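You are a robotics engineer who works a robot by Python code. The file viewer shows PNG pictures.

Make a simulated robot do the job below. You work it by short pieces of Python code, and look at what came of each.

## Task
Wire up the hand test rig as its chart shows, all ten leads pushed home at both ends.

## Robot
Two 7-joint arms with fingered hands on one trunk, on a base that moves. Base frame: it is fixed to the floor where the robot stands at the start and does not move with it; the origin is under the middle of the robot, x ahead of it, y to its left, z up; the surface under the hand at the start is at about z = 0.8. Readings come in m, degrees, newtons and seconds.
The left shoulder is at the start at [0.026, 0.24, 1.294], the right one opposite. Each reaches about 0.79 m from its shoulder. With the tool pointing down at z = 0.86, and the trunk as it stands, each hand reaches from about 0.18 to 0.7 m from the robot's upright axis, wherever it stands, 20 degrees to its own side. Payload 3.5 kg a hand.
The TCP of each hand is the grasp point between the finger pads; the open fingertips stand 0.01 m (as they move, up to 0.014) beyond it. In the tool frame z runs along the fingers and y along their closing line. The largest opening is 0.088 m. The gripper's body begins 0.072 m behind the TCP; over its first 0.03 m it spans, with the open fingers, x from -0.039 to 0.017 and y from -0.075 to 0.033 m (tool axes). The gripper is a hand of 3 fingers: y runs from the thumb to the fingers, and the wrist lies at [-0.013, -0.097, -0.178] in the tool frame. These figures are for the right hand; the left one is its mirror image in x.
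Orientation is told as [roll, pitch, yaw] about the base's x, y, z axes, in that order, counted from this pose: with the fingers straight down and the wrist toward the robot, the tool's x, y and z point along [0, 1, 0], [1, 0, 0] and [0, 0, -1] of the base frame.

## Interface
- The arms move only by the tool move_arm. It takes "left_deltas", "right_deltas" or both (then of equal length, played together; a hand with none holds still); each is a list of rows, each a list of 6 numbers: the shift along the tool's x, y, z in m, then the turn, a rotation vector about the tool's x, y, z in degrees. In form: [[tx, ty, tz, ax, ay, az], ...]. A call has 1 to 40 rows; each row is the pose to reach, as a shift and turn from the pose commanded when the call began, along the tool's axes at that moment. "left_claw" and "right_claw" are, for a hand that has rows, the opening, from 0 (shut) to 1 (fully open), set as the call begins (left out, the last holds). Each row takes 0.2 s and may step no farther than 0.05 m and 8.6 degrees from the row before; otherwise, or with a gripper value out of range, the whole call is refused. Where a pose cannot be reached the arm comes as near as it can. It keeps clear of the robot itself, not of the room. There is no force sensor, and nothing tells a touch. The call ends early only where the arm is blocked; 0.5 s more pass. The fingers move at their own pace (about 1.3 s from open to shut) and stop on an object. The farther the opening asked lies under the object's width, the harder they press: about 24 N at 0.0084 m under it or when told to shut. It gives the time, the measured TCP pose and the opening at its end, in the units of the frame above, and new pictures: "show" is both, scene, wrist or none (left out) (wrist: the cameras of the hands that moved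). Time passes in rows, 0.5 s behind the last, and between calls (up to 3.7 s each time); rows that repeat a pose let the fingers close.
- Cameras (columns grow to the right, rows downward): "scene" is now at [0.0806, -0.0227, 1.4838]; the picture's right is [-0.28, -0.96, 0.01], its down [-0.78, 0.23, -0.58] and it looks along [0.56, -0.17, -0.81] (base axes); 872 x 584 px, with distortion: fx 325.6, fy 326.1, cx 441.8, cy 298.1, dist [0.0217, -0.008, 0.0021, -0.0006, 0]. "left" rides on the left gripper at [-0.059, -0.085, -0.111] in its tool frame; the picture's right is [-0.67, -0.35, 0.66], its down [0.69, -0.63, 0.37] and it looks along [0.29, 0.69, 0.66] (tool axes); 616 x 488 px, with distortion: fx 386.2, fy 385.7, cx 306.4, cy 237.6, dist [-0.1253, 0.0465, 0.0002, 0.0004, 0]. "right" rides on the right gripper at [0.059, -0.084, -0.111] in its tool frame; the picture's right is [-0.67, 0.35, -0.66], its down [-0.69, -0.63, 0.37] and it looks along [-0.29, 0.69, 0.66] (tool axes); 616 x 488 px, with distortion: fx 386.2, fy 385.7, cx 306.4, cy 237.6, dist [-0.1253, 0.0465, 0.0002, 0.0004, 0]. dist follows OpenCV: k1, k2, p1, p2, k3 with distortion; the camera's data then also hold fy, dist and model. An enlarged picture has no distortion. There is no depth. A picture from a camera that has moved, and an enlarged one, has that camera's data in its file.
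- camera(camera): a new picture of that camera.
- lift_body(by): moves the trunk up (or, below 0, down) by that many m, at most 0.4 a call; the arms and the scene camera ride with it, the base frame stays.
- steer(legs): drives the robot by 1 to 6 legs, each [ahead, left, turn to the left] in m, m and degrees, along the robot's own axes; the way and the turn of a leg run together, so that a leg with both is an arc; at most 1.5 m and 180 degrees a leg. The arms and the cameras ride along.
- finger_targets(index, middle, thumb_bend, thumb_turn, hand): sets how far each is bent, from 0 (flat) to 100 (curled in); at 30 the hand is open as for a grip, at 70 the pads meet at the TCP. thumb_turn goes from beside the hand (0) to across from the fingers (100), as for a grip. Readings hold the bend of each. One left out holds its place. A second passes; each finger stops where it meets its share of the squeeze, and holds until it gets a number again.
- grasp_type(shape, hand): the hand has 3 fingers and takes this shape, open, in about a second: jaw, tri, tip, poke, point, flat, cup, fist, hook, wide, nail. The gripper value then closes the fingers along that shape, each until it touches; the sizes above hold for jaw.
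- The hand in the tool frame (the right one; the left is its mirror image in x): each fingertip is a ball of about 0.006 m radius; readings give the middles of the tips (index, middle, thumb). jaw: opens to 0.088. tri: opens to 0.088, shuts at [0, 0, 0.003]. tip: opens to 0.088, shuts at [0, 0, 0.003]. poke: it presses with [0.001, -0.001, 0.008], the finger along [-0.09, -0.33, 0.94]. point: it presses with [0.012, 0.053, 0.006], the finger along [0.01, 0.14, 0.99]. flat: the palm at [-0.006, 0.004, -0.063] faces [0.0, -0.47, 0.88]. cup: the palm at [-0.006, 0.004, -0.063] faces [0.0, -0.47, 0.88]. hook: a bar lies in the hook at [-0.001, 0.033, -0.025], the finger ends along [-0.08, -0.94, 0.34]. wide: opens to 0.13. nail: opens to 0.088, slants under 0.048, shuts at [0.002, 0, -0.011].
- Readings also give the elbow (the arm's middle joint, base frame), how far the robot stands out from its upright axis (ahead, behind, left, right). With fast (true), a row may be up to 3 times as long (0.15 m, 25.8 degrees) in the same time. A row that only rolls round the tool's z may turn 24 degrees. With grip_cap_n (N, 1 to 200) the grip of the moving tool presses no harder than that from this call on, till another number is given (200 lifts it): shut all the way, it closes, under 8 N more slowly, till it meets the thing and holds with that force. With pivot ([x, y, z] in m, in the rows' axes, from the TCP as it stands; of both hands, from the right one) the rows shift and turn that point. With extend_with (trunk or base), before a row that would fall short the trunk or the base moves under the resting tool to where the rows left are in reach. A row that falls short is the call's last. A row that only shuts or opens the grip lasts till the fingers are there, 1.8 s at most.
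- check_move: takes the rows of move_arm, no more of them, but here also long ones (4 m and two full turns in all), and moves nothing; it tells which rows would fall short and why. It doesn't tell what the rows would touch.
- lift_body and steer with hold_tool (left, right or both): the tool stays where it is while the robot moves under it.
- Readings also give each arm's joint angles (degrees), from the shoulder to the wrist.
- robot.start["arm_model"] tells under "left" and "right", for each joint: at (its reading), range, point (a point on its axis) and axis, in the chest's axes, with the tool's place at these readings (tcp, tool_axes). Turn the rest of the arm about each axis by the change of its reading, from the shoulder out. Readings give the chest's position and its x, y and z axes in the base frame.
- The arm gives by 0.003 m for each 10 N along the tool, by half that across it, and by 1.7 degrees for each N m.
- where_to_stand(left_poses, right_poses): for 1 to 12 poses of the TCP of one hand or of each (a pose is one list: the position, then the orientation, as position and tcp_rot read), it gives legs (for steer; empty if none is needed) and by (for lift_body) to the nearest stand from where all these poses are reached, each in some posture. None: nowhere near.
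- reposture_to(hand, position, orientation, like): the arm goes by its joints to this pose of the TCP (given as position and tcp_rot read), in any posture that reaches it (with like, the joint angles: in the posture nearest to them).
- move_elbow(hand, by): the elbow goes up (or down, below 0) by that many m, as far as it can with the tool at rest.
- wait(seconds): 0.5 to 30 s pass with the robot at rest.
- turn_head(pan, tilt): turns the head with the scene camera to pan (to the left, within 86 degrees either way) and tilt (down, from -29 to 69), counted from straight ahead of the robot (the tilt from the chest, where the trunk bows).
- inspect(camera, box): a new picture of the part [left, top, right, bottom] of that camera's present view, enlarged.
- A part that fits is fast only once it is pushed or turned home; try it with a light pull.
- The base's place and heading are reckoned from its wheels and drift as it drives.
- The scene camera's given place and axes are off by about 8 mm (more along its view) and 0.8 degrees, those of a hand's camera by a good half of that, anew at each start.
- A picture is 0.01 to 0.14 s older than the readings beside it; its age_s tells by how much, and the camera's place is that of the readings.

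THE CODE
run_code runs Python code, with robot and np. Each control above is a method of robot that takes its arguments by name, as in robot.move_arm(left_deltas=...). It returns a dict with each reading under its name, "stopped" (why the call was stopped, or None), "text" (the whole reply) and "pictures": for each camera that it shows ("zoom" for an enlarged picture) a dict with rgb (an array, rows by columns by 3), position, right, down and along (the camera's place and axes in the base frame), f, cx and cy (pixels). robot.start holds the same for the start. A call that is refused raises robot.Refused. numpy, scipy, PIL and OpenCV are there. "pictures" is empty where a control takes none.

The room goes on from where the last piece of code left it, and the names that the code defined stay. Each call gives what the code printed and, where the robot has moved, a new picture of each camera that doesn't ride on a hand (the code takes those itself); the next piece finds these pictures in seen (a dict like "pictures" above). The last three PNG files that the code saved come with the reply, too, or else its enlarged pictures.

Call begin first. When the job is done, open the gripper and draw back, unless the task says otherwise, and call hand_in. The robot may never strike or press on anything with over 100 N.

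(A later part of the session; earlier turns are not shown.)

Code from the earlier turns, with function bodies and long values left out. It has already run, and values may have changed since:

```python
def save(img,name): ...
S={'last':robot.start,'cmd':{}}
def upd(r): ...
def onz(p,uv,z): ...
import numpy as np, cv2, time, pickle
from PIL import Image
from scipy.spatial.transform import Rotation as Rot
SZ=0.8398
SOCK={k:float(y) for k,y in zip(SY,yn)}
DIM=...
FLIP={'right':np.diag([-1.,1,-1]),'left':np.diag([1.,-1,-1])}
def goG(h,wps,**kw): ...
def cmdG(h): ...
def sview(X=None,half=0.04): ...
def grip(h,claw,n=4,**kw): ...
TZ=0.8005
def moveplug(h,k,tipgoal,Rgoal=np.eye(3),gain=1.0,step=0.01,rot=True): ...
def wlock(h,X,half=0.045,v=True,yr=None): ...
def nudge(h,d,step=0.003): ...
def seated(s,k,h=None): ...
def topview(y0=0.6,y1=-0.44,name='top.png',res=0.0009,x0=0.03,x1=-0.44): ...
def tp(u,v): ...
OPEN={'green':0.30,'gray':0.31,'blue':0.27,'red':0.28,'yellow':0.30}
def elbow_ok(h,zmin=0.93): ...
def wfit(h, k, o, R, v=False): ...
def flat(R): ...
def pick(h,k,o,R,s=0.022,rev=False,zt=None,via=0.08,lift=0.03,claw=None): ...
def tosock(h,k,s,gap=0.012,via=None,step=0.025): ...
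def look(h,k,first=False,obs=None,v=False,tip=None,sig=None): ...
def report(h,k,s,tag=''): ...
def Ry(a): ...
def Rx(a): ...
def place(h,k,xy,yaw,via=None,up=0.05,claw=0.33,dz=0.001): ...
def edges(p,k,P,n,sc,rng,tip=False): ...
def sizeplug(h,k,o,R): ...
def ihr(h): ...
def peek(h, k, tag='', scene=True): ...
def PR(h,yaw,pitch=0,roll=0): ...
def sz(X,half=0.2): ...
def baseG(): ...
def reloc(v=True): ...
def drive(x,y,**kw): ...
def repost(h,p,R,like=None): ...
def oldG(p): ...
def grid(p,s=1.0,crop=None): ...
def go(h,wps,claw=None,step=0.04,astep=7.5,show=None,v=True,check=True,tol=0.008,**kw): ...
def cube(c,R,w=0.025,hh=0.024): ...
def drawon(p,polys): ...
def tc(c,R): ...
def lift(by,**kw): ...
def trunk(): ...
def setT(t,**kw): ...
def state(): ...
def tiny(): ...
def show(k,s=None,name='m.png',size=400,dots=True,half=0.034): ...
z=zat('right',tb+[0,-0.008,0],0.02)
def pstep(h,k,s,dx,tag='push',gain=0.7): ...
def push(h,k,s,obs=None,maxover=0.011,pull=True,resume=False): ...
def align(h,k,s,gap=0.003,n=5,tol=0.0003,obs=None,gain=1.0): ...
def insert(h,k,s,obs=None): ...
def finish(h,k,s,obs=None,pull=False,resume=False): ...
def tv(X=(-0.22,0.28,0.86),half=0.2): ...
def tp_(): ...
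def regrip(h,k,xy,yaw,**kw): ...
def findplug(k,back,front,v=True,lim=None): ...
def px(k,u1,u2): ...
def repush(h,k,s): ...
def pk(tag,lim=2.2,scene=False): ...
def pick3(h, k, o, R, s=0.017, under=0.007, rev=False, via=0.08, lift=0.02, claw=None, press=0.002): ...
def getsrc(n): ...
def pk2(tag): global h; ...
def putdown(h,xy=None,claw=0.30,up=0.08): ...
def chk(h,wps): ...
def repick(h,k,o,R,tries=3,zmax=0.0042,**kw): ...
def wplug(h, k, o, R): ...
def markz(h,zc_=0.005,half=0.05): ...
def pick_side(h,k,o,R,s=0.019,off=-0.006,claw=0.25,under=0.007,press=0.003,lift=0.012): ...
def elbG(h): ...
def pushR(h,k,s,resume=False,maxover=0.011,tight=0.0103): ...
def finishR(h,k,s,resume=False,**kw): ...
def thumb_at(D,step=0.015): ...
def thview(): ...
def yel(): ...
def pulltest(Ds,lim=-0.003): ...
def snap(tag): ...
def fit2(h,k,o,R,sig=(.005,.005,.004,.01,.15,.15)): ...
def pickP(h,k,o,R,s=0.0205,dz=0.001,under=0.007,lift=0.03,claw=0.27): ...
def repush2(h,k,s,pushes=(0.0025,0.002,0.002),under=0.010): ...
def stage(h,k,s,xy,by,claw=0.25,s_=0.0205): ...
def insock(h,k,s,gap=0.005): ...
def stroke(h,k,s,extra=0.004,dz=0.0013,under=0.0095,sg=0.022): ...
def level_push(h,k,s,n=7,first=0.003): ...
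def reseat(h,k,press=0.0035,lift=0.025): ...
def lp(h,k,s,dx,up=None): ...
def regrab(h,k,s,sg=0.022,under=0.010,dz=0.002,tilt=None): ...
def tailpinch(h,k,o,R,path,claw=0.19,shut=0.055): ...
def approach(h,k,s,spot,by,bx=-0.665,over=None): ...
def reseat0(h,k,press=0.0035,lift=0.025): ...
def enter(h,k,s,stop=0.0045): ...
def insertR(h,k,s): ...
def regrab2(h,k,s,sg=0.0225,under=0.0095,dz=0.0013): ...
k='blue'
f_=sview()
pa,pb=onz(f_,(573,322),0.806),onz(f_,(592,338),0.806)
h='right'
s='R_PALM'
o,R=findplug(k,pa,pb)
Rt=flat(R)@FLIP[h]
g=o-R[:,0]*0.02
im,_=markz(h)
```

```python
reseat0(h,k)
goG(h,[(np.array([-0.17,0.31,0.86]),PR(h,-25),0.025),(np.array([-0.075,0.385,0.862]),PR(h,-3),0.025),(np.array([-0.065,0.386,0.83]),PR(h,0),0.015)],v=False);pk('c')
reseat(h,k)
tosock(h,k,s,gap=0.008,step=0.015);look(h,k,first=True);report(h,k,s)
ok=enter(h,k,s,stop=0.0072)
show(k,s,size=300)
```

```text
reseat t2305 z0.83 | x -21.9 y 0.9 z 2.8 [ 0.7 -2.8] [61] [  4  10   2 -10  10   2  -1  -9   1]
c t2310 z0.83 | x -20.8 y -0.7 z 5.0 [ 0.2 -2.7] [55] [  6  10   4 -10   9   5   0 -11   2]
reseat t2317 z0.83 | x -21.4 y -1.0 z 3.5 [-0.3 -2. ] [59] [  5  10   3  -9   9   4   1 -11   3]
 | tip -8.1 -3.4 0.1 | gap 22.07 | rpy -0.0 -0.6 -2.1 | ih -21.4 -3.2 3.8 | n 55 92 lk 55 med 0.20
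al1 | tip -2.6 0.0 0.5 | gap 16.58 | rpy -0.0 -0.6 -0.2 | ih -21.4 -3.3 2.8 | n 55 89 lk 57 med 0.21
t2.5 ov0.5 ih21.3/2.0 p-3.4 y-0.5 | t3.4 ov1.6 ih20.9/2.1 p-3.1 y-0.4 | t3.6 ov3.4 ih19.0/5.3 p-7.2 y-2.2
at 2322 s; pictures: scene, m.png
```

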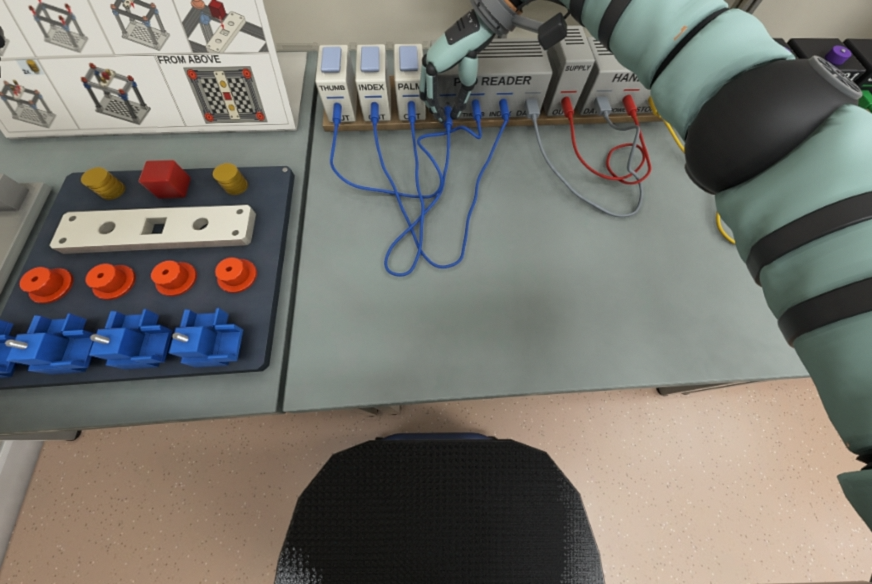

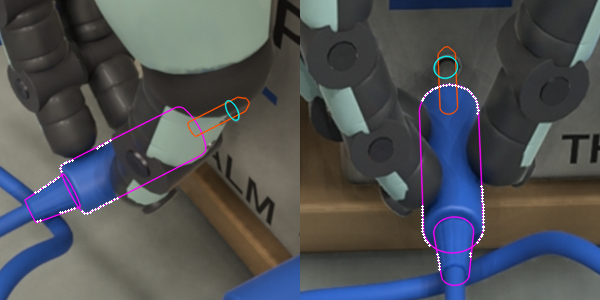

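```python
gap=-S['plug'][0][0];grip(h,(DIM[k][1]+0.007)/0.089,n=3)
X=np.array([-gap,SOCK[s],SZ-0.002]);o,R,pt=fit2(h,k,X,Ry(-12),sig=(.004,.002,.004,.01,.25,.1));print(np.round((pt-o)*1000,1));show(k,s,size=400)
```

```text
[-0.0104  0.3827  0.8392] [-0.  -6.7 -1.9] {'n': [71, 126], 'sd': array([0.0004, 0.0004, 0.0005]), 'med': np.float64(0.1928409014403149)}
[-19.    1.9   6.2]
at 2324 s; pictures: scene, m.png
```

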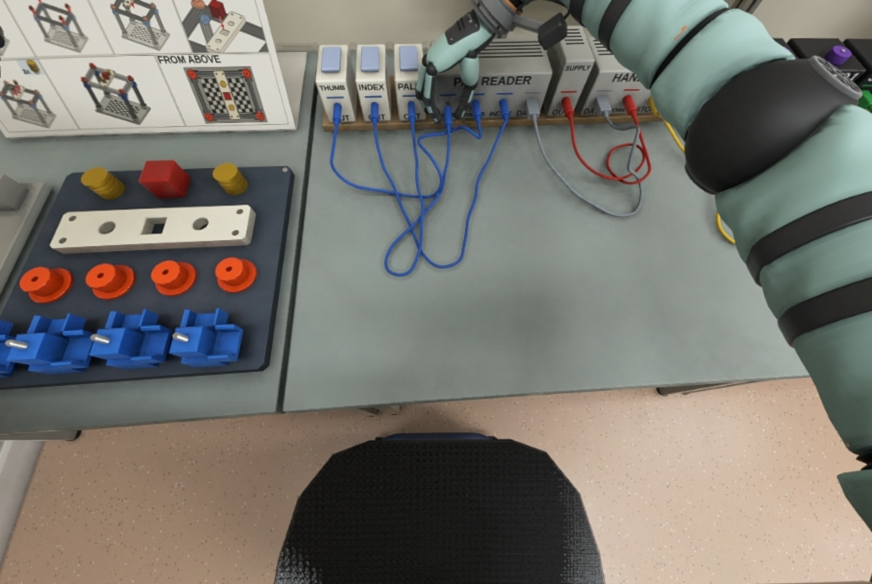

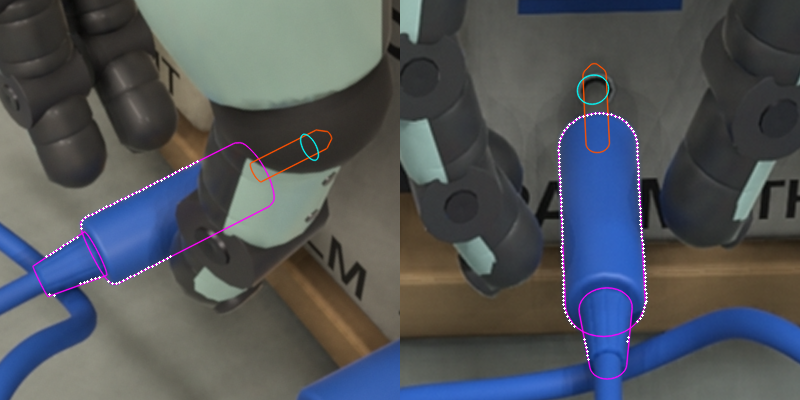

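```python
import inspect as _ins
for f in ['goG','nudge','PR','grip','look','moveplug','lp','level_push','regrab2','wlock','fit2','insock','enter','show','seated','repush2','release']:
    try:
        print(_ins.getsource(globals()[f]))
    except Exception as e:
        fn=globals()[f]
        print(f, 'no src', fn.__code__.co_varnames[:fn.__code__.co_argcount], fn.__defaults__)
print(h,k,s,o,R)
print(S.keys())
tiny()
```

```text
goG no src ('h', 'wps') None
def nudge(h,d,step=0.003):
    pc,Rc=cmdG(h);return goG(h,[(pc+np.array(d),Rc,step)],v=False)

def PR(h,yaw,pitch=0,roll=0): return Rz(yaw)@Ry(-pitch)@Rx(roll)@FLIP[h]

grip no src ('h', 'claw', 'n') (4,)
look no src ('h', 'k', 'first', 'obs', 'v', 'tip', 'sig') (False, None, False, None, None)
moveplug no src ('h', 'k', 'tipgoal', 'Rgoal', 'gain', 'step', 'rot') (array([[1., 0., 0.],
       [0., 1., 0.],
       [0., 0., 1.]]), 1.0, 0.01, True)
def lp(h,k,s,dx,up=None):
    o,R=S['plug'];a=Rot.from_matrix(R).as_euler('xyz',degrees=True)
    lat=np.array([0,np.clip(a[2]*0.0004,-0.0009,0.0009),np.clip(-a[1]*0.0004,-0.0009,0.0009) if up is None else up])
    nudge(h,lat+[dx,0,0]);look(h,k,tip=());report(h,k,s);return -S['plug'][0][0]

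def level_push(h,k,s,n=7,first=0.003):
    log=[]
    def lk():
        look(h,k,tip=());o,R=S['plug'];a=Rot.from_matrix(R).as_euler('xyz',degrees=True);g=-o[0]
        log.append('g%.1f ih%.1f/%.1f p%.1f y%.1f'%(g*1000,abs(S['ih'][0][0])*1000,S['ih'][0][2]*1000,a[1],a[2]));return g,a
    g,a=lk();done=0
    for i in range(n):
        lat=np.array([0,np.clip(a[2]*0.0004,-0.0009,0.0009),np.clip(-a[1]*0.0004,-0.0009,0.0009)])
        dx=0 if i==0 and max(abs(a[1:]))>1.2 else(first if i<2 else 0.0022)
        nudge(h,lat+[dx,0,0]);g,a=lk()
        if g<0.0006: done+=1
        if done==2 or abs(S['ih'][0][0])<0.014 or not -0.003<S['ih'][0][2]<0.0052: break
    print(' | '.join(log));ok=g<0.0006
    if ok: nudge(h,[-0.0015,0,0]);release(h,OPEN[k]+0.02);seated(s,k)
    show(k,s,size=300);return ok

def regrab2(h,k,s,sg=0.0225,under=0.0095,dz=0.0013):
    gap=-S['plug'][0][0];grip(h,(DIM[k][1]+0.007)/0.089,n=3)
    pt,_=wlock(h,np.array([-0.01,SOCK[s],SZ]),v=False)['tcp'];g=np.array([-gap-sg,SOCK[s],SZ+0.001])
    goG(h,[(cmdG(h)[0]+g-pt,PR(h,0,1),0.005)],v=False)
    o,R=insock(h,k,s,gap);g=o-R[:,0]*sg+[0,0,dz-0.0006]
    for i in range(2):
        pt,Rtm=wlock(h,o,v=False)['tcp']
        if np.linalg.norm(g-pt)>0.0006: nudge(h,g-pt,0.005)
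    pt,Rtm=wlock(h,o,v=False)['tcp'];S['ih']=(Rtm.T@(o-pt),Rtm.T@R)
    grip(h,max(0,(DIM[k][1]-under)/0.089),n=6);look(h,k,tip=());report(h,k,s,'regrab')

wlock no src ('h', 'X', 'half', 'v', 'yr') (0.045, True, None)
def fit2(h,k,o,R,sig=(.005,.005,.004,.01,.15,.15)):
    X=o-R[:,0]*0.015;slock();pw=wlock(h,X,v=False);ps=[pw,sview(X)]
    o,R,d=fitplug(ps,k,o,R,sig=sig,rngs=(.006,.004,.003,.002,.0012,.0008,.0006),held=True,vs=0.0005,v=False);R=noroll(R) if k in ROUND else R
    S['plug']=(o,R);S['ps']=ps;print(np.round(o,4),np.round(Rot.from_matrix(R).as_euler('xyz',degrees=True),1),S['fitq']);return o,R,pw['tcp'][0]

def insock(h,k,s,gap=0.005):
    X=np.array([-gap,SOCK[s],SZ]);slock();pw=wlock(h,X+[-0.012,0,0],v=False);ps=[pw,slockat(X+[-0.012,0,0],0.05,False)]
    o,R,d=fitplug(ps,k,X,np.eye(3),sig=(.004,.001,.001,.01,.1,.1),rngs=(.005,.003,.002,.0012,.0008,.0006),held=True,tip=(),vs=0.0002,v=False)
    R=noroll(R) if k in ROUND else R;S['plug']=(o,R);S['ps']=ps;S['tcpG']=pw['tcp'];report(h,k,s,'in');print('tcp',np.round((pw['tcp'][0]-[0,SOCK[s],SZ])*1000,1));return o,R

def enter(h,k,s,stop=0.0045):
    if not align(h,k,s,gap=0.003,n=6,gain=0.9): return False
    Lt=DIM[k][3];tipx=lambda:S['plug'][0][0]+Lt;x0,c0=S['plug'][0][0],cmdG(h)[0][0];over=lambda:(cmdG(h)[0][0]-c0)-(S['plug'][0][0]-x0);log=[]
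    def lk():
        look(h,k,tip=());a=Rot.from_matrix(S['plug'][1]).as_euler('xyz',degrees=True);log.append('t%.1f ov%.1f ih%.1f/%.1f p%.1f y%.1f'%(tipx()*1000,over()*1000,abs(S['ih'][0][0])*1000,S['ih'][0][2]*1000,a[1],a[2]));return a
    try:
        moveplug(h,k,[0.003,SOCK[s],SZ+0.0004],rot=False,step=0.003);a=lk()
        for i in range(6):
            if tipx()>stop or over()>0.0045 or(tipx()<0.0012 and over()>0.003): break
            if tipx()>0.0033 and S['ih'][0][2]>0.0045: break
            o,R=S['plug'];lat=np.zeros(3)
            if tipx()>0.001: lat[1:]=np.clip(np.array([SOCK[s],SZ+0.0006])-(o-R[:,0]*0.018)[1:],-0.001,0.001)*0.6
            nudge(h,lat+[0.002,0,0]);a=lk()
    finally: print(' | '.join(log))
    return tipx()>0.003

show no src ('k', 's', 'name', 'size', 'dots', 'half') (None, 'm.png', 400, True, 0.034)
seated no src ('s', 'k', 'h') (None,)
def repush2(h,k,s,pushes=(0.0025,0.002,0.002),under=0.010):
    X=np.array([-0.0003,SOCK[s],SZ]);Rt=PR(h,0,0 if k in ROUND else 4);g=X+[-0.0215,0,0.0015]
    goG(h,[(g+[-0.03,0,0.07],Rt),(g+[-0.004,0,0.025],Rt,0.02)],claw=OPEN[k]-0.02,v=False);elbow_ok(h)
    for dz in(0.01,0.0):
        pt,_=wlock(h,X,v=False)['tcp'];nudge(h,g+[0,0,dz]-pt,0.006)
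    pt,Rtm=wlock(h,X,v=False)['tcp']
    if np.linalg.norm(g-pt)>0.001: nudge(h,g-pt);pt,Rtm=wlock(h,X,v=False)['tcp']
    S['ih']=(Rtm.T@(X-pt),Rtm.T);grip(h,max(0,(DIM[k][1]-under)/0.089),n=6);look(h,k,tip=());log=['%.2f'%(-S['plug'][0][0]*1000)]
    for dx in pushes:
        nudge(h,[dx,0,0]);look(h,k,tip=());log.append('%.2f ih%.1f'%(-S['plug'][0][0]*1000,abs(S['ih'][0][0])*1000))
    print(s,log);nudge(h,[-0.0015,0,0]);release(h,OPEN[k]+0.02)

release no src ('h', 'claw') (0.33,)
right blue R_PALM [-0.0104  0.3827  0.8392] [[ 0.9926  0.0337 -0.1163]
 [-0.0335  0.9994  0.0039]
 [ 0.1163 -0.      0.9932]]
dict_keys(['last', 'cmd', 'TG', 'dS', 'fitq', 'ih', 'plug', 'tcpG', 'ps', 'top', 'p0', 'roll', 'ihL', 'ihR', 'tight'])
at 2324 s; pictures: none, as the robot has not moved
```

```python
o,R,pt=fit2(h,k,o,R,sig=(.003,.001,.001,.01,.1,.1))
print('tcp-o',np.round((pt-o)*1000,1),'cmd',cmdG(h)[0],np.round(Rot.from_matrix(cmdG(h)[1]@FLIP[h].T).as_euler('xyz',degrees=True),1), DIM[k],OPEN[k])
show(k,s,size=450)
```

```text
[-0.0104  0.3826  0.8392] [ 0.  -6.7 -2. ] {'n': [71, 126], 'sd': array([0.0004, 0.0004, 0.0005]), 'med': np.float64(0.16559117351121172)}
tcp-o [-19.    1.9   6.2] cmd [-0.0288  0.3851  0.8442] [0.2 2.5 4.5] [0.0302, 0.01175, 0.01175, 0.014, 0.0035, 0.0035] 0.27
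at 2324 s; pictures: m.png
```

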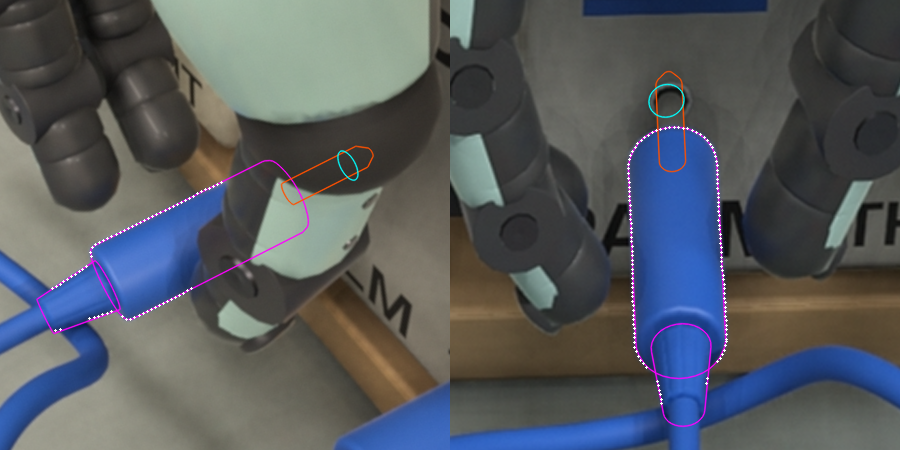

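```python
Rt=PR(h,-1.5,5.5)
g=o-0.0215*R[:,0]+[0,0,0.0009]
goG(h,[(cmdG(h)[0]+(g-pt)*[1,1,0.5],Rt,0.003)],v=False)
for i in range(3):
    pt,Rtm=wlock(h,o,v=False)['tcp'];print(np.round((g-pt)*1000,1))
    if np.linalg.norm(g-pt)>0.0005: nudge(h,g-pt,0.003)
    else: break
o,R,pt=fit2(h,k,o,R,sig=(.003,.001,.001,.01,.1,.1))
print('tcp-o',np.round((pt-o)*1000,1), np.round(R.T@(pt-o)*1000,1))
show(k,s,size=450)
```

```text
[-1.3  0.9 -2.7]
[ 1.6 -1.1  0.8]
[-0.7 -0.8 -0.4]
[-0.011   0.3824  0.8397] [ 0.  -6.5 -2. ] {'n': [71, 126], 'sd': array([0.0005, 0.0004, 0.0005]), 'med': np.float64(0.21583930561447395)}
tcp-o [-20.8   0.5  -2.2] [-20.9  -0.2   0.1]
at 2327 s; pictures: scene, m.png
```

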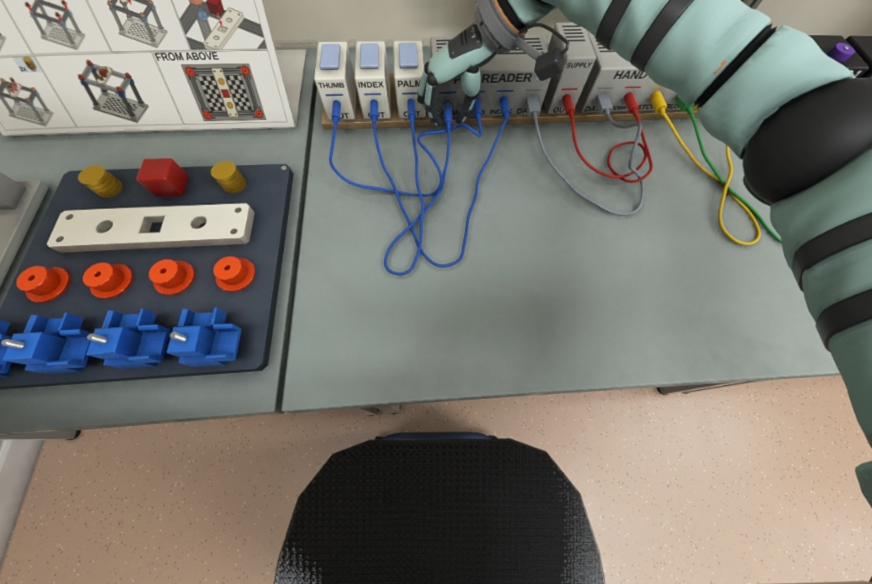

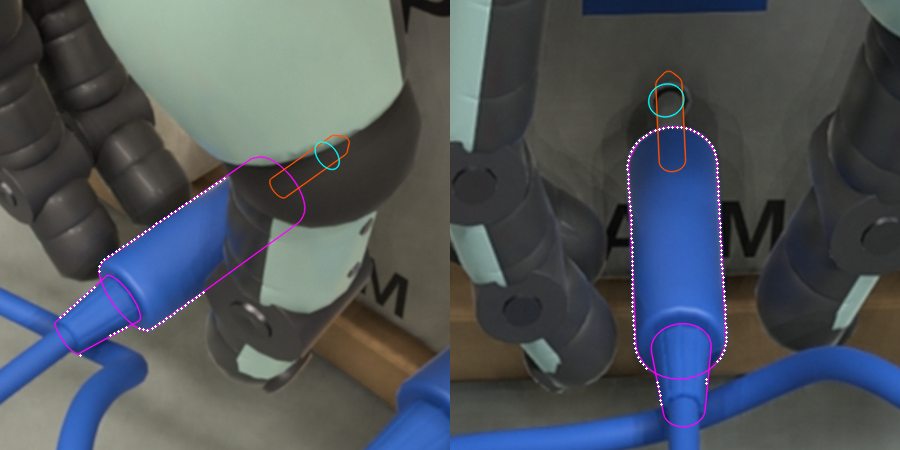

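```python
nudge(h,[-0.0004,0,0.0006])
pt,Rtm=wlock(h,o,v=False)['tcp'];S['ih']=(Rtm.T@(o-pt),Rtm.T@R);print(np.round(S['ih'][0]*1000,1))
grip(h,(DIM[k][1]-0.007)/0.089,n=6);look(h,k,tip=());report(h,k,s,'grip')
show(k,s,size=450)
```

```text
[-21.5  -0.1   0.1]
grip | tip 3.2 -0.3 1.1 | gap 10.76 | rpy 0.0 -3.7 -1.4 | ih -21.7 0.2 -0.4 | n 51 88 lk 51 med 0.19
at 2329 s; pictures: scene, m.png
```

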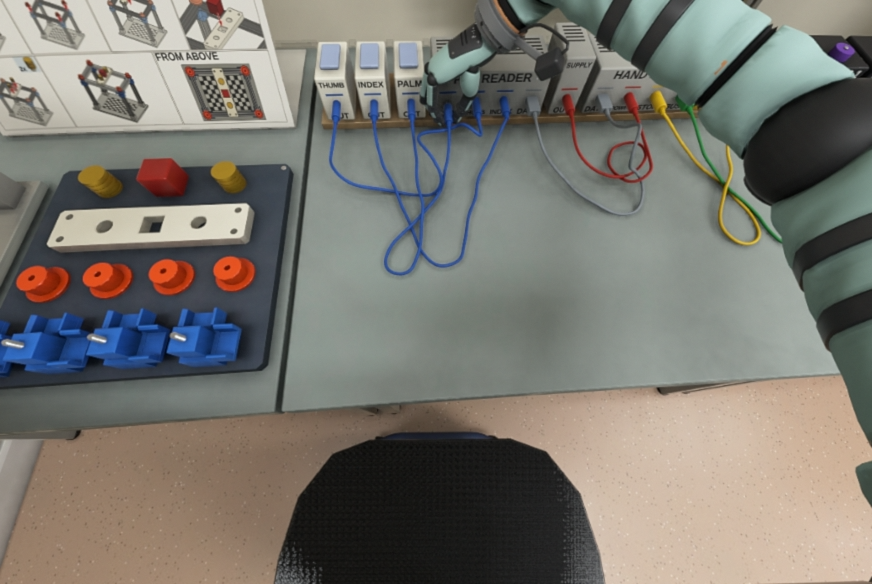

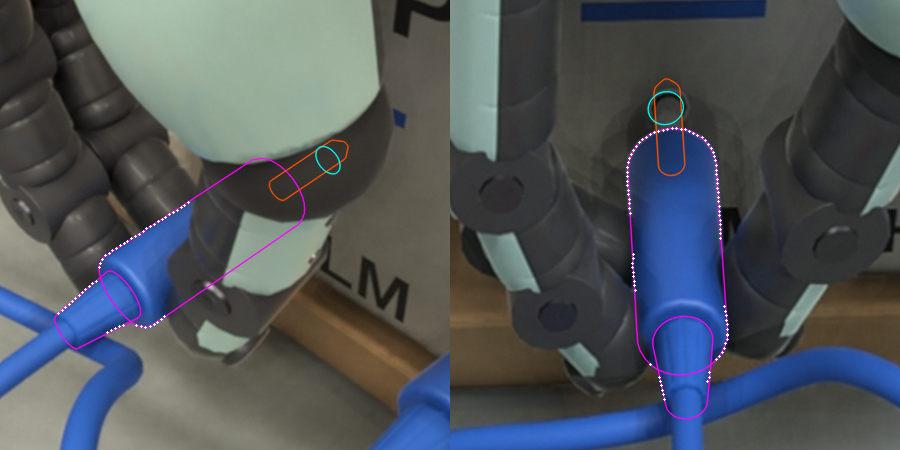

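```python
moveplug(h,k,[0.0042,SOCK[s],SZ+0.0003],step=0.002);look(h,k,tip=());report(h,k,s,'lev')
for i in range(2):
    g_=lp(h,k,s,0.0018)
show(k,s,size=450)
```

```text
lev | tip 3.7 -0.3 1.1 | gap 10.26 | rpy 0.0 -1.9 -0.6 | ih -21.6 0.1 -0.7 | n 52 92 lk 46 med 0.20
 | tip 5.2 -0.3 1.1 | gap 8.81 | rpy 0.0 -0.1 -0.1 | ih -21.3 0.5 -0.1 | n 55 87 lk 36 med 0.21
 | tip 7.1 -0.3 1.2 | gap 6.86 | rpy 0.0 -0.4 -0.8 | ih -21.2 0.1 -0.3 | n 57 88 lk 46 med 0.20
at 2331 s; pictures: scene, m.png
```

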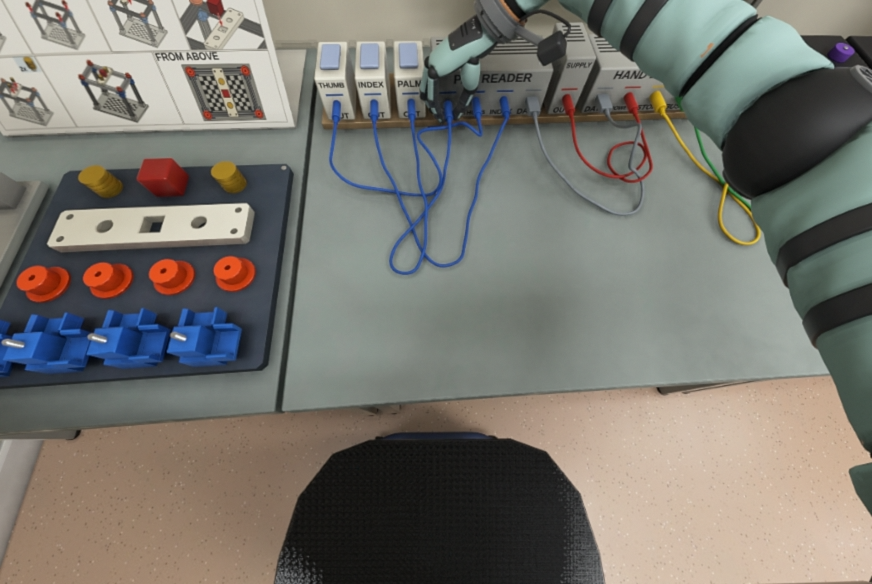

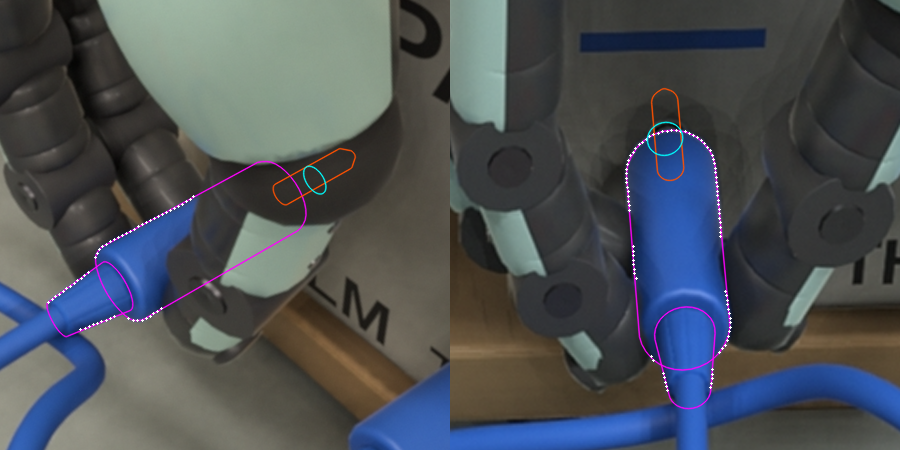

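```python
lp(h,k,s,0.001)
grip(h,(DIM[k][1]-0.0100)/0.089,n=5);look(h,k,tip=());report(h,k,s,'tight')
if -0.0018<S['ih'][0][2]<0.003:
    ok=level_push(h,k,s,n=9);print(ok)
else: show(k,s,size=450)
```

```text
| tip 7.5 -0.3 1.1 | gap 6.45 | rpy 0.0 0.4 0.6 | ih -21.3 0.7 0.0 | n 61 88 lk 45 med 0.19
tight | tip 7.7 -0.2 1.1 | gap 6.28 | rpy 0.0 0.5 1.2 | ih -21.5 0.8 -0.0 | n 60 83 lk 49 med 0.17
g6.2 ih21.5/-0.0 p0.4 y1.2 | g6.2 ih21.7/-0.1 p0.5 y0.8 | g5.0 ih20.8/-0.1 p0.5 y-0.7 | g4.4 ih20.2/0.1 p0.9 y-1.0 | g2.3 ih19.2/-0.3 p0.3 y1.2 | g0.0 ih19.3/-0.4 p0.1 y0.0 | g-0.1 ih18.6/-0.9 p0.2 y-0.1
seated R_PALM gap -0.90 dy dz [-0.44  0.15] rpy [-0.  -0.3  0.5] [124]
True
at 2341 s; pictures: scene, m.png
```

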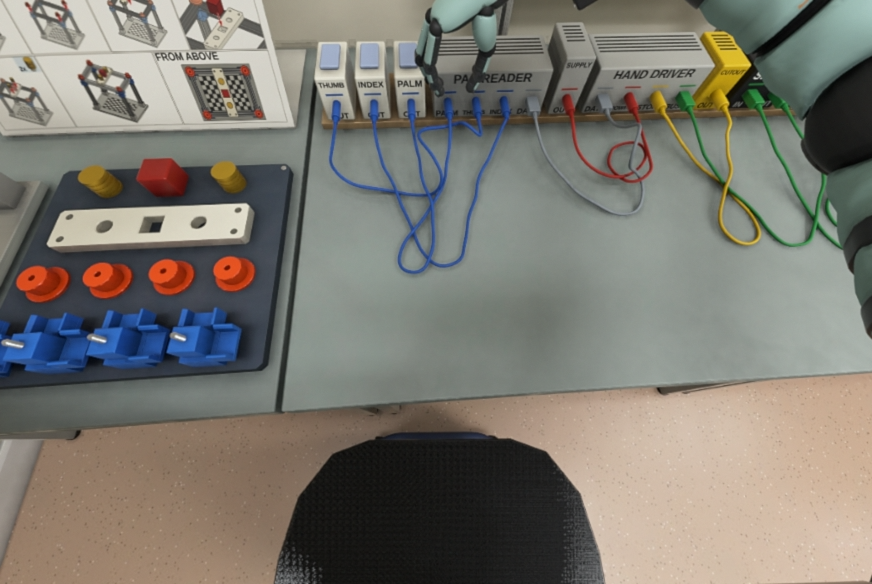

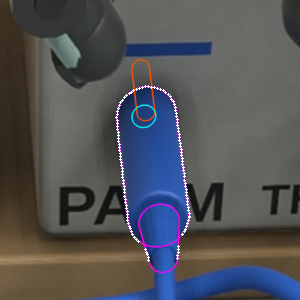

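```python
p,Rc=cmdG(h)
goG(h,[(p+[-0.03,0,0.08],Rc,0.02),(np.array([-0.2,0.16,1.06]),PR(h,0,0),0.04)],v=False)
KS={'T_OUT':'blue','I_OUT':'blue','P_OUT':'blue','R_PALM':'blue','R_THUMB':'blue','R_INDEX':'blue','R_DATA':'gray','SUP':'red','D_DATA':'gray','D_POW':'red','D_STOP':'yellow','D_BUS':'green','CUT':'yellow','S2I':'green','S2O':'green','S1I':'green','S1O':'green','S3I':'green','S3O':'green','S4I':'green'}
for s_ in ['T_OUT','I_OUT','P_OUT','R_PALM','R_THUMB','R_INDEX']:
    try: seated(s_,KS[s_])
    except Exception as e: print(s_,'err',e)
from PIL import Image
z=robot.inspect(camera='scene',box=[300,30,580,290])['pictures']['zoom']['rgb'];Image.fromarray(z).save('a.png')
```

```text
Traceback (most recent call last):
  File "code265", line 2, in <module>
    goG(h,[(p+[-0.03,0,0.08],Rc,0.02),(np.array([-0.2,0.16,1.06]),PR(h,0,0),0.04)],v=False)
    ~~~^^^^^^^^^^^^^^^^^^^^^^^^^^^^^^^^^^^^^^^^^^^^^^^^^^^^^^^^^^^^^^^^^^^^^^^^^^^^^^^^^^^^
Short: CHECK: right hand would fall short: row 12 (row 12: joint 5 at its end (1 is at the shoulder); short by 0.036 m and 1.0 degrees; another posture of the arm reaches the last pose; with extend_with the robot looks for a place from which the rows are in reach)
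at 2341 s; pictures: scene
```

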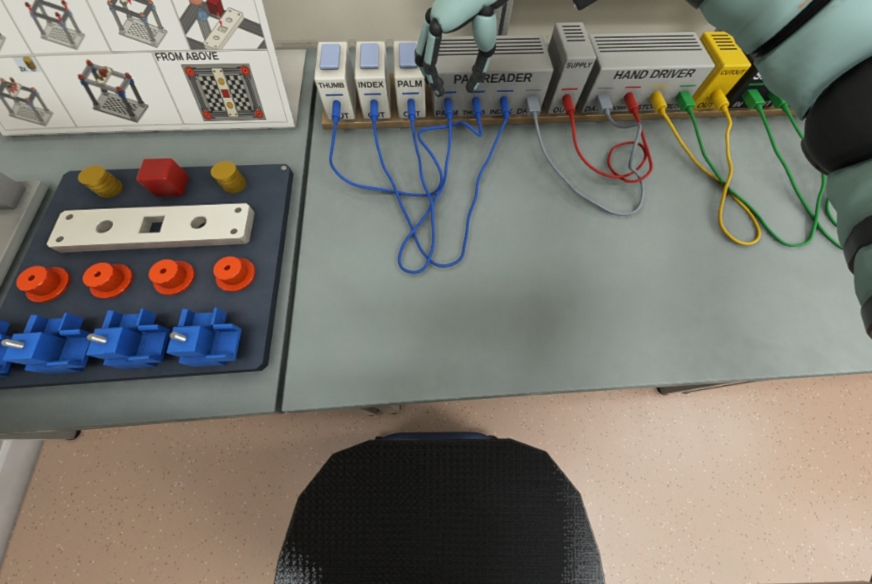

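```python
p,Rc=cmdG(h);print(p)
goG(h,[(p+[-0.03,0,0.05],Rc,0.02),(np.array([-0.14,0.24,1.0]),PR(h,0,10),0.04)],v=False)
KS={'T_OUT':'blue','I_OUT':'blue','P_OUT':'blue','R_PALM':'blue','R_THUMB':'blue','R_INDEX':'blue','R_DATA':'gray','SUP':'red','D_DATA':'gray','D_POW':'red','D_STOP':'yellow','D_BUS':'green','CUT':'yellow','S2I':'green','S2O':'green','S1I':'green','S1O':'green','S3I':'green','S3O':'green','S4I':'green'}
for s_ in ['T_OUT','I_OUT','P_OUT','R_PALM','R_THUMB','R_INDEX']:
    try: seated(s_,KS[s_])
    except Exception as e: print(s_,'err',e)
from PIL import Image
z=robot.inspect(camera='scene',box=[300,30,580,290])['pictures']['zoom']['rgb'];Image.fromarray(z).save('a.png')
Image.fromarray(robot.camera(camera='right')['pictures']['right']['rgb']).save('b.png')
```

```text
[-0.0662  0.3823  0.91  ]
seated T_OUT gap -1.16 dy dz [-0.39 -0.03] rpy [ 0.  -0.9 -0.3] [129]
seated I_OUT gap -1.13 dy dz [-0.41 -0.05] rpy [ 0.  -1.3 -0.1] [128]
seated P_OUT gap -1.11 dy dz [-0.41 -0.02] rpy [-0.  -1.2  0.1] [127]
seated R_PALM gap -1.00 dy dz [-0.46  0.11] rpy [-0.  -0.4  0.5] [124]
seated R_THUMB gap -0.85 dy dz [-0.42  0.15] rpy [-0.  -1.3  0.5] [127]
seated R_INDEX gap -0.79 dy dz [-0.39  0.15] rpy [-0.  -1.3  0.4] [128]
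at 2344 s; pictures: scene, a.png, b.png
```

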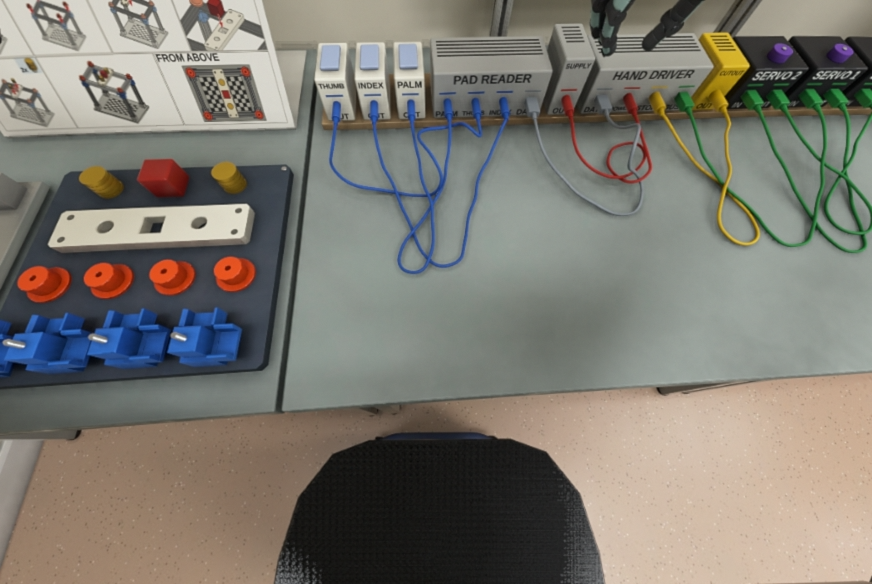

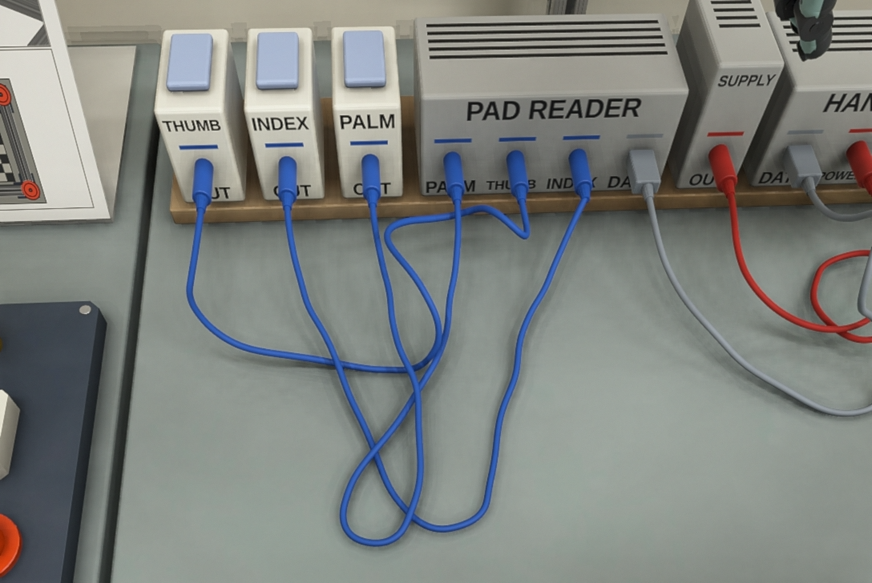

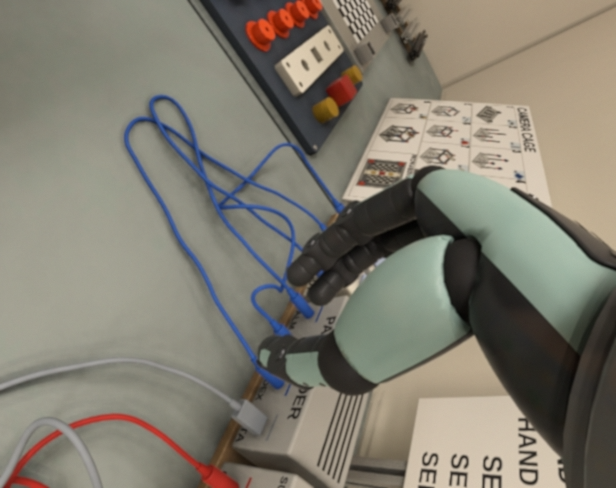

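```python
goG(h,[(np.array([-0.17,0.14,1.02]),PR(h,0,12),0.04)],v=False)
state()
drive(-0.69,0.13);reloc(False)
for s_ in ['R_INDEX','R_DATA','SUP','D_DATA','D_POW','D_STOP','D_BUS','CUT']:
    try: seated(s_,KS[s_])
    except Exception as e: print(s_,'err',e)
z=robot.inspect(camera='scene',box=[280,20,620,270])['pictures']['zoom']['rgb'];Image.fromarray(z).save('a.png')
```

```text
trunk -0.250 base [-0.679  0.437 -3.317] l [-0.224  0.719  1.04 ] ez 1.14 J [62, 115, -22, 111, 164, -84, -10] r [-0.171  0.14   1.019] ez 1.09 J [89, 87, -44, 97, 158, -98, -29]
base [-0.683  0.122 -3.517]
seated R_INDEX gap -0.94 dy dz [-0.07  0.04] rpy [ 0.  -1.1 -0.7] [137]
seated R_DATA gap 0.18 dy dz [-0.19  0.07] rpy [0.3 0.3 0.3] [157]
seated SUP gap -0.84 dy dz [-0.1   0.18] rpy [ 0.  -0.5 -0.8] [132]
seated D_DATA gap -0.15 dy dz [-0.14  0.08] rpy [-1.4  2.4 -1. ] [145]
seated D_POW gap -0.90 dy dz [-0.14  0.16] rpy [-0.  -0.8  0.2] [127]
seated D_STOP gap -0.49 dy dz [-0.02  0.17] rpy [-0.  -0.7  0.1] [137]
seated D_BUS gap -0.12 dy dz [-0.26  0.13] rpy [ 0.3 -0.2  0.2] [146]
seated CUT gap -0.50 dy dz [0.05 0.  ] rpy [0.  0.4 0.4] [24]
at 2348 s; pictures: scene, a.png
```

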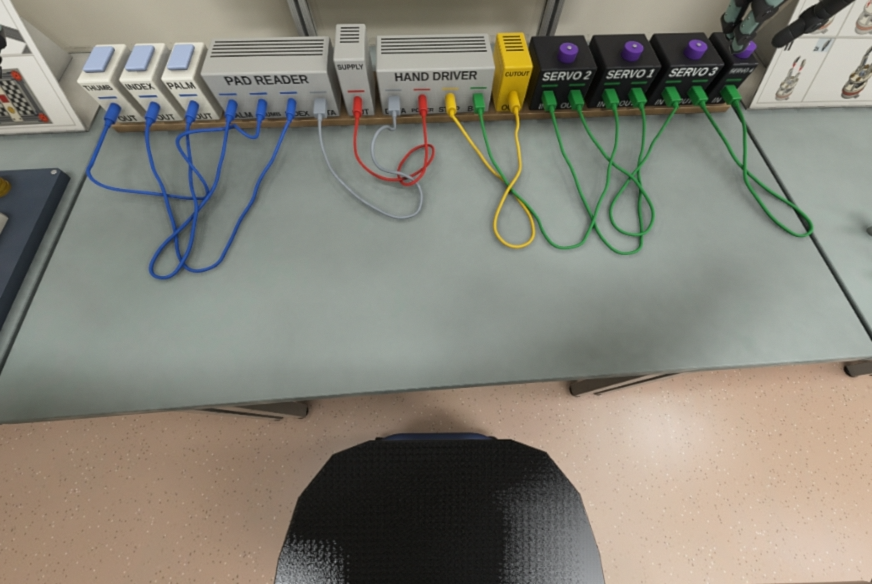

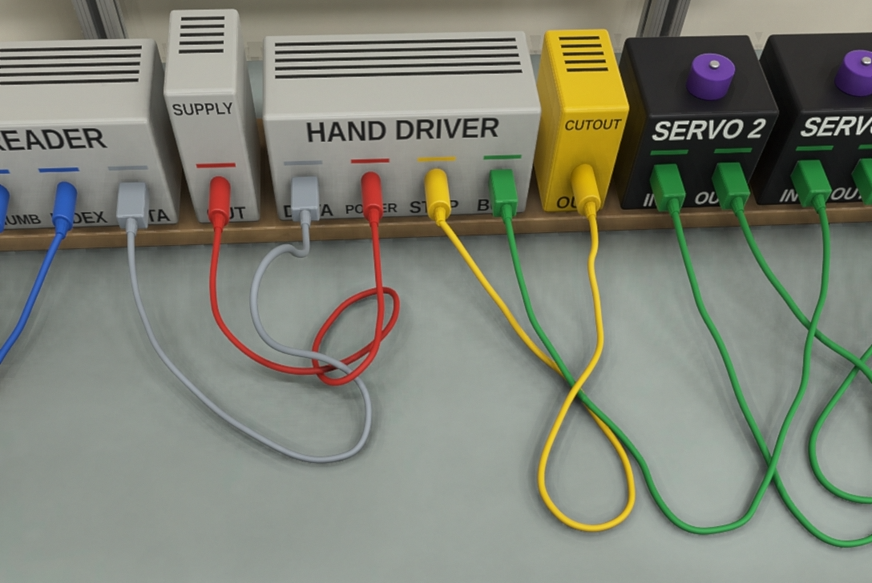

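```python
drive(-0.69,-0.16);reloc(False);state()
for s_ in ['D_BUS','CUT','S2I','S2O','S1I','S1O','S3I','S3O','S4I']:
    try: seated(s_,KS[s_])
    except Exception as e: print(s_,'err',e)
z=robot.inspect(camera='scene',box=[250,20,640,280])['pictures']['zoom']['rgb'];Image.fromarray(z).save('a.png')
```

```text
base [-0.694 -0.162 -3.246]
trunk -0.249 base [-0.695 -0.157 -3.45 ] l [-0.243  0.127  1.04 ] ez 1.15 J [62, 115, -22, 111, 164, -84, -10] r [-0.19  -0.452  1.02 ] ez 1.09 J [89, 87, -44, 97, 158, -98, -29]
seated D_BUS gap -0.13 dy dz [-0.1   0.12] rpy [-0.6 -0.1 -0.2] [159]
seated CUT gap -0.63 dy dz [0.01 0.01] rpy [-0.   0.4 -0.1] [21]
seated S2I gap -0.42 dy dz [0.11 0.1 ] rpy [-1.4  0.  -0.2] [148]
seated S2O gap -0.31 dy dz [0.04 0.09] rpy [-0.2 -0.5  0.1] [146]
seated S1I gap -0.31 dy dz [-0.04  0.1 ] rpy [ 0.7 -0.4  0. ] [145]
seated S1O gap -0.40 dy dz [-0.06  0.07] rpy [ 0.4 -0.4  0.1] [147]
seated S3I gap -0.25 dy dz [0.04 0.11] rpy [-0.3 -0.6  0.2] [146]
seated S3O gap -0.04 dy dz [0.13 0.17] rpy [ 1.7 -0.7  1.1] [151]
seated S4I gap 0.10 dy dz [0.07 0.16] rpy [-0.2 -0.7  0.2] [155]
at 2350 s; pictures: scene, a.png
```

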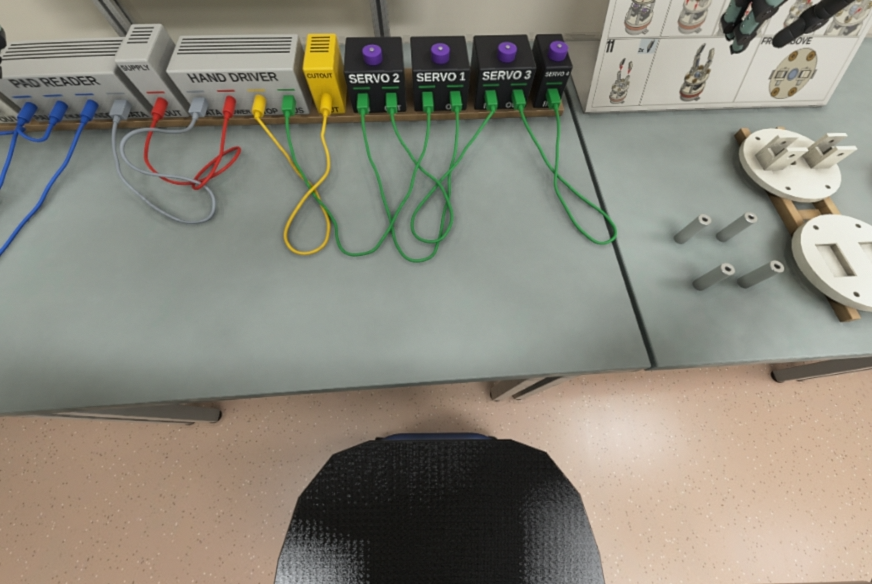

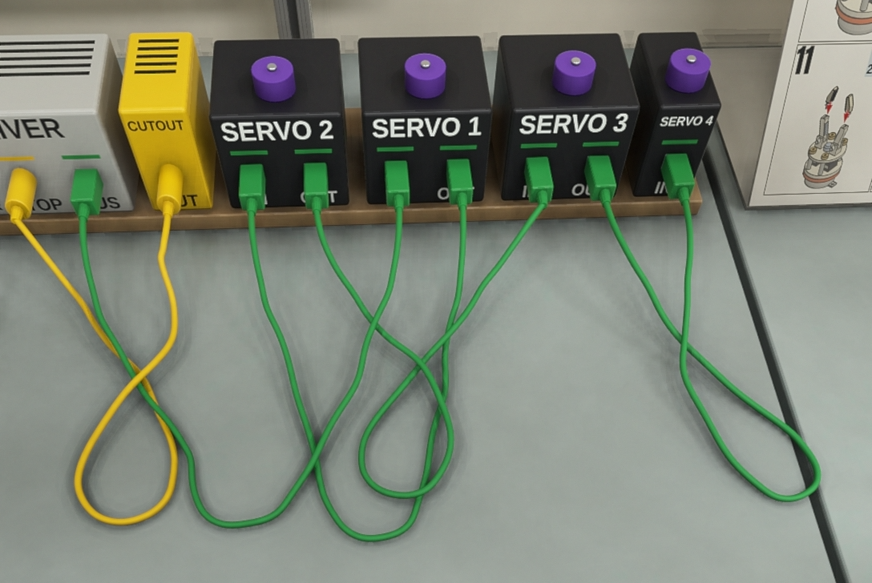

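```python
goG(h,[(np.array([-0.19,-0.36,1.02]),PR(h,0,12),0.04)],v=False)
drive(-0.68,-0.32);reloc(False);state()
for s_ in ['S2O','S1I','S1O','S3I','S3O','S4I']:
    try: seated(s_,KS[s_])
    except Exception as e: print(s_,'err',e)
show('green','S4I',size=400)
```

```text
base [-0.681 -0.319 -3.45 ]
trunk -0.249 base [-0.681 -0.317 -3.462] l [-0.23  -0.031  1.04 ] ez 1.15 J [62, 115, -22, 111, 164, -84, -10] r [-0.175 -0.516  1.02 ] ez 1.09 J [95, 77, -46, 104, 147, -91, -16]
seated S2O gap -0.07 dy dz [0.03 0.24] rpy [-0.3 -0.5 -0.3] [161]
seated S1I gap -0.15 dy dz [0.12 0.22] rpy [-0.6 -0.5 -0.2] [154]
seated S1O gap -0.25 dy dz [0.1  0.16] rpy [-0.9 -0.4 -0.2] [149]
seated S3I gap -0.25 dy dz [0.18 0.13] rpy [-2.1 -0.6 -0.1] [146]
seated S3O gap 0.07 dy dz [0.16 0.23] rpy [ 0.6 -0.6  0.5] [145]
seated S4I gap -0.05 dy dz [0.13 0.06] rpy [ 0.  -0.9  0.2] [145]
at 2354 s; pictures: scene, m.png
```

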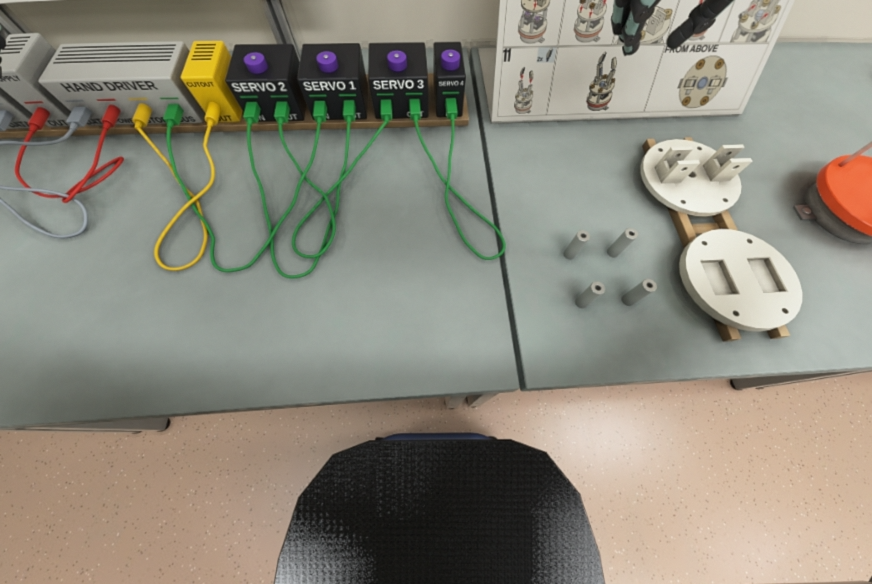

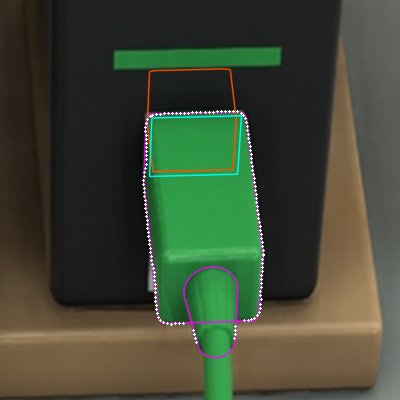

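```python
h='right';k='green';s='S3O'
goG(h,[(np.array([-0.10,-0.34,0.98]),PR(h,0,6),0.04)],v=False)
repush2(h,k,s);seated(s,k);show(k,s,size=350)
```

```text
S3O ['0.11', '0.21 ih19.8', '0.30 ih19.4', '0.38 ih18.4']
seated S3O gap -0.12 dy dz [0.38 0.22] rpy [ 0.1 -0.2 -0.7] [145]
at 2369 s; pictures: scene, m.png
```

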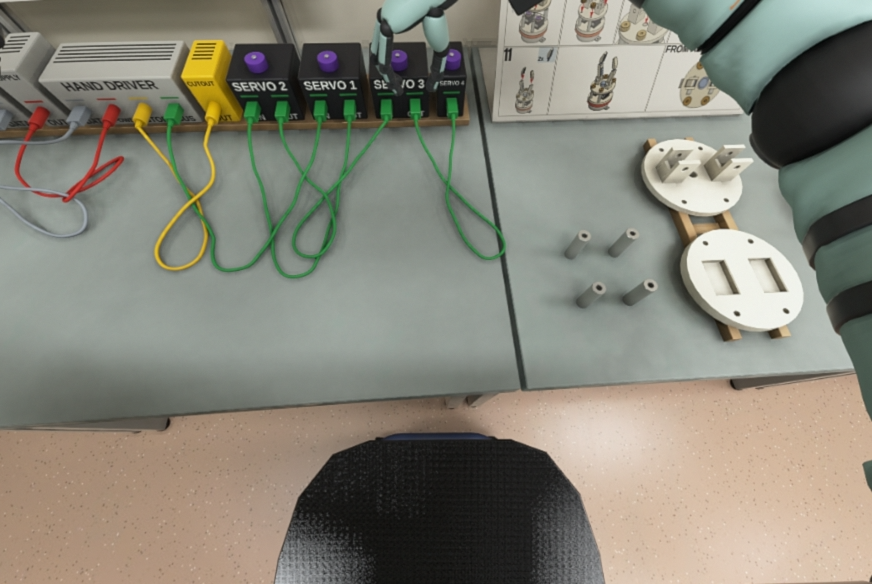

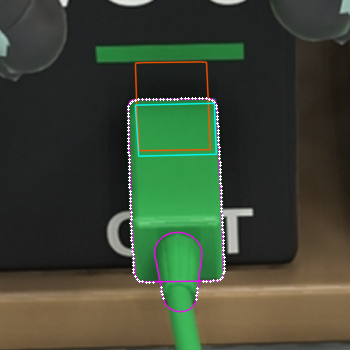

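```python
p,Rc=cmdG(h)
goG(h,[(p+[-0.03,0,0.05],Rc,0.02),(np.array([-0.2,-0.50,1.03]),PR(h,0,12),0.04)],claw=0.8,v=False)
for s_ in ['S3I','S3O','S4I']: seated(s_,KS[s_])
drive(-0.72,0.085);reloc(False);state()
r=robot.camera(camera='scene');print({k_:v for k_,v in r.items() if 'head' in k_ or 'pan' in k_ or 'tilt' in k_})
print(r['text'][:1500])
z=robot.inspect(camera='scene',box=[110,20,800,300])['pictures']['zoom']['rgb'];Image.fromarray(z).save('a.png')
```

```text
seated S3I gap 0.06 dy dz [0.54 0.14] rpy [-2.7 -0.5 -1.8] [145]
seated S3O gap -0.33 dy dz [0.34 0.1 ] rpy [-0.8 -0.2 -0.8] [145]
seated S4I gap -0.07 dy dz [0.12 0.06] rpy [-0.  -0.9  0.1] [144]
base [-0.722  0.103 -3.762]
trunk -0.248 base [-0.72   0.096 -3.953] l [-0.263  0.375  1.041] ez 1.14 J [62, 115, -22, 111, 164, -84, -10] r [-0.24  -0.094  1.031] ez 1.09 J [97, 78, -45, 109, 147, -90, -11]
{}
taken
at 2374 s; pictures: scene, a.png
```

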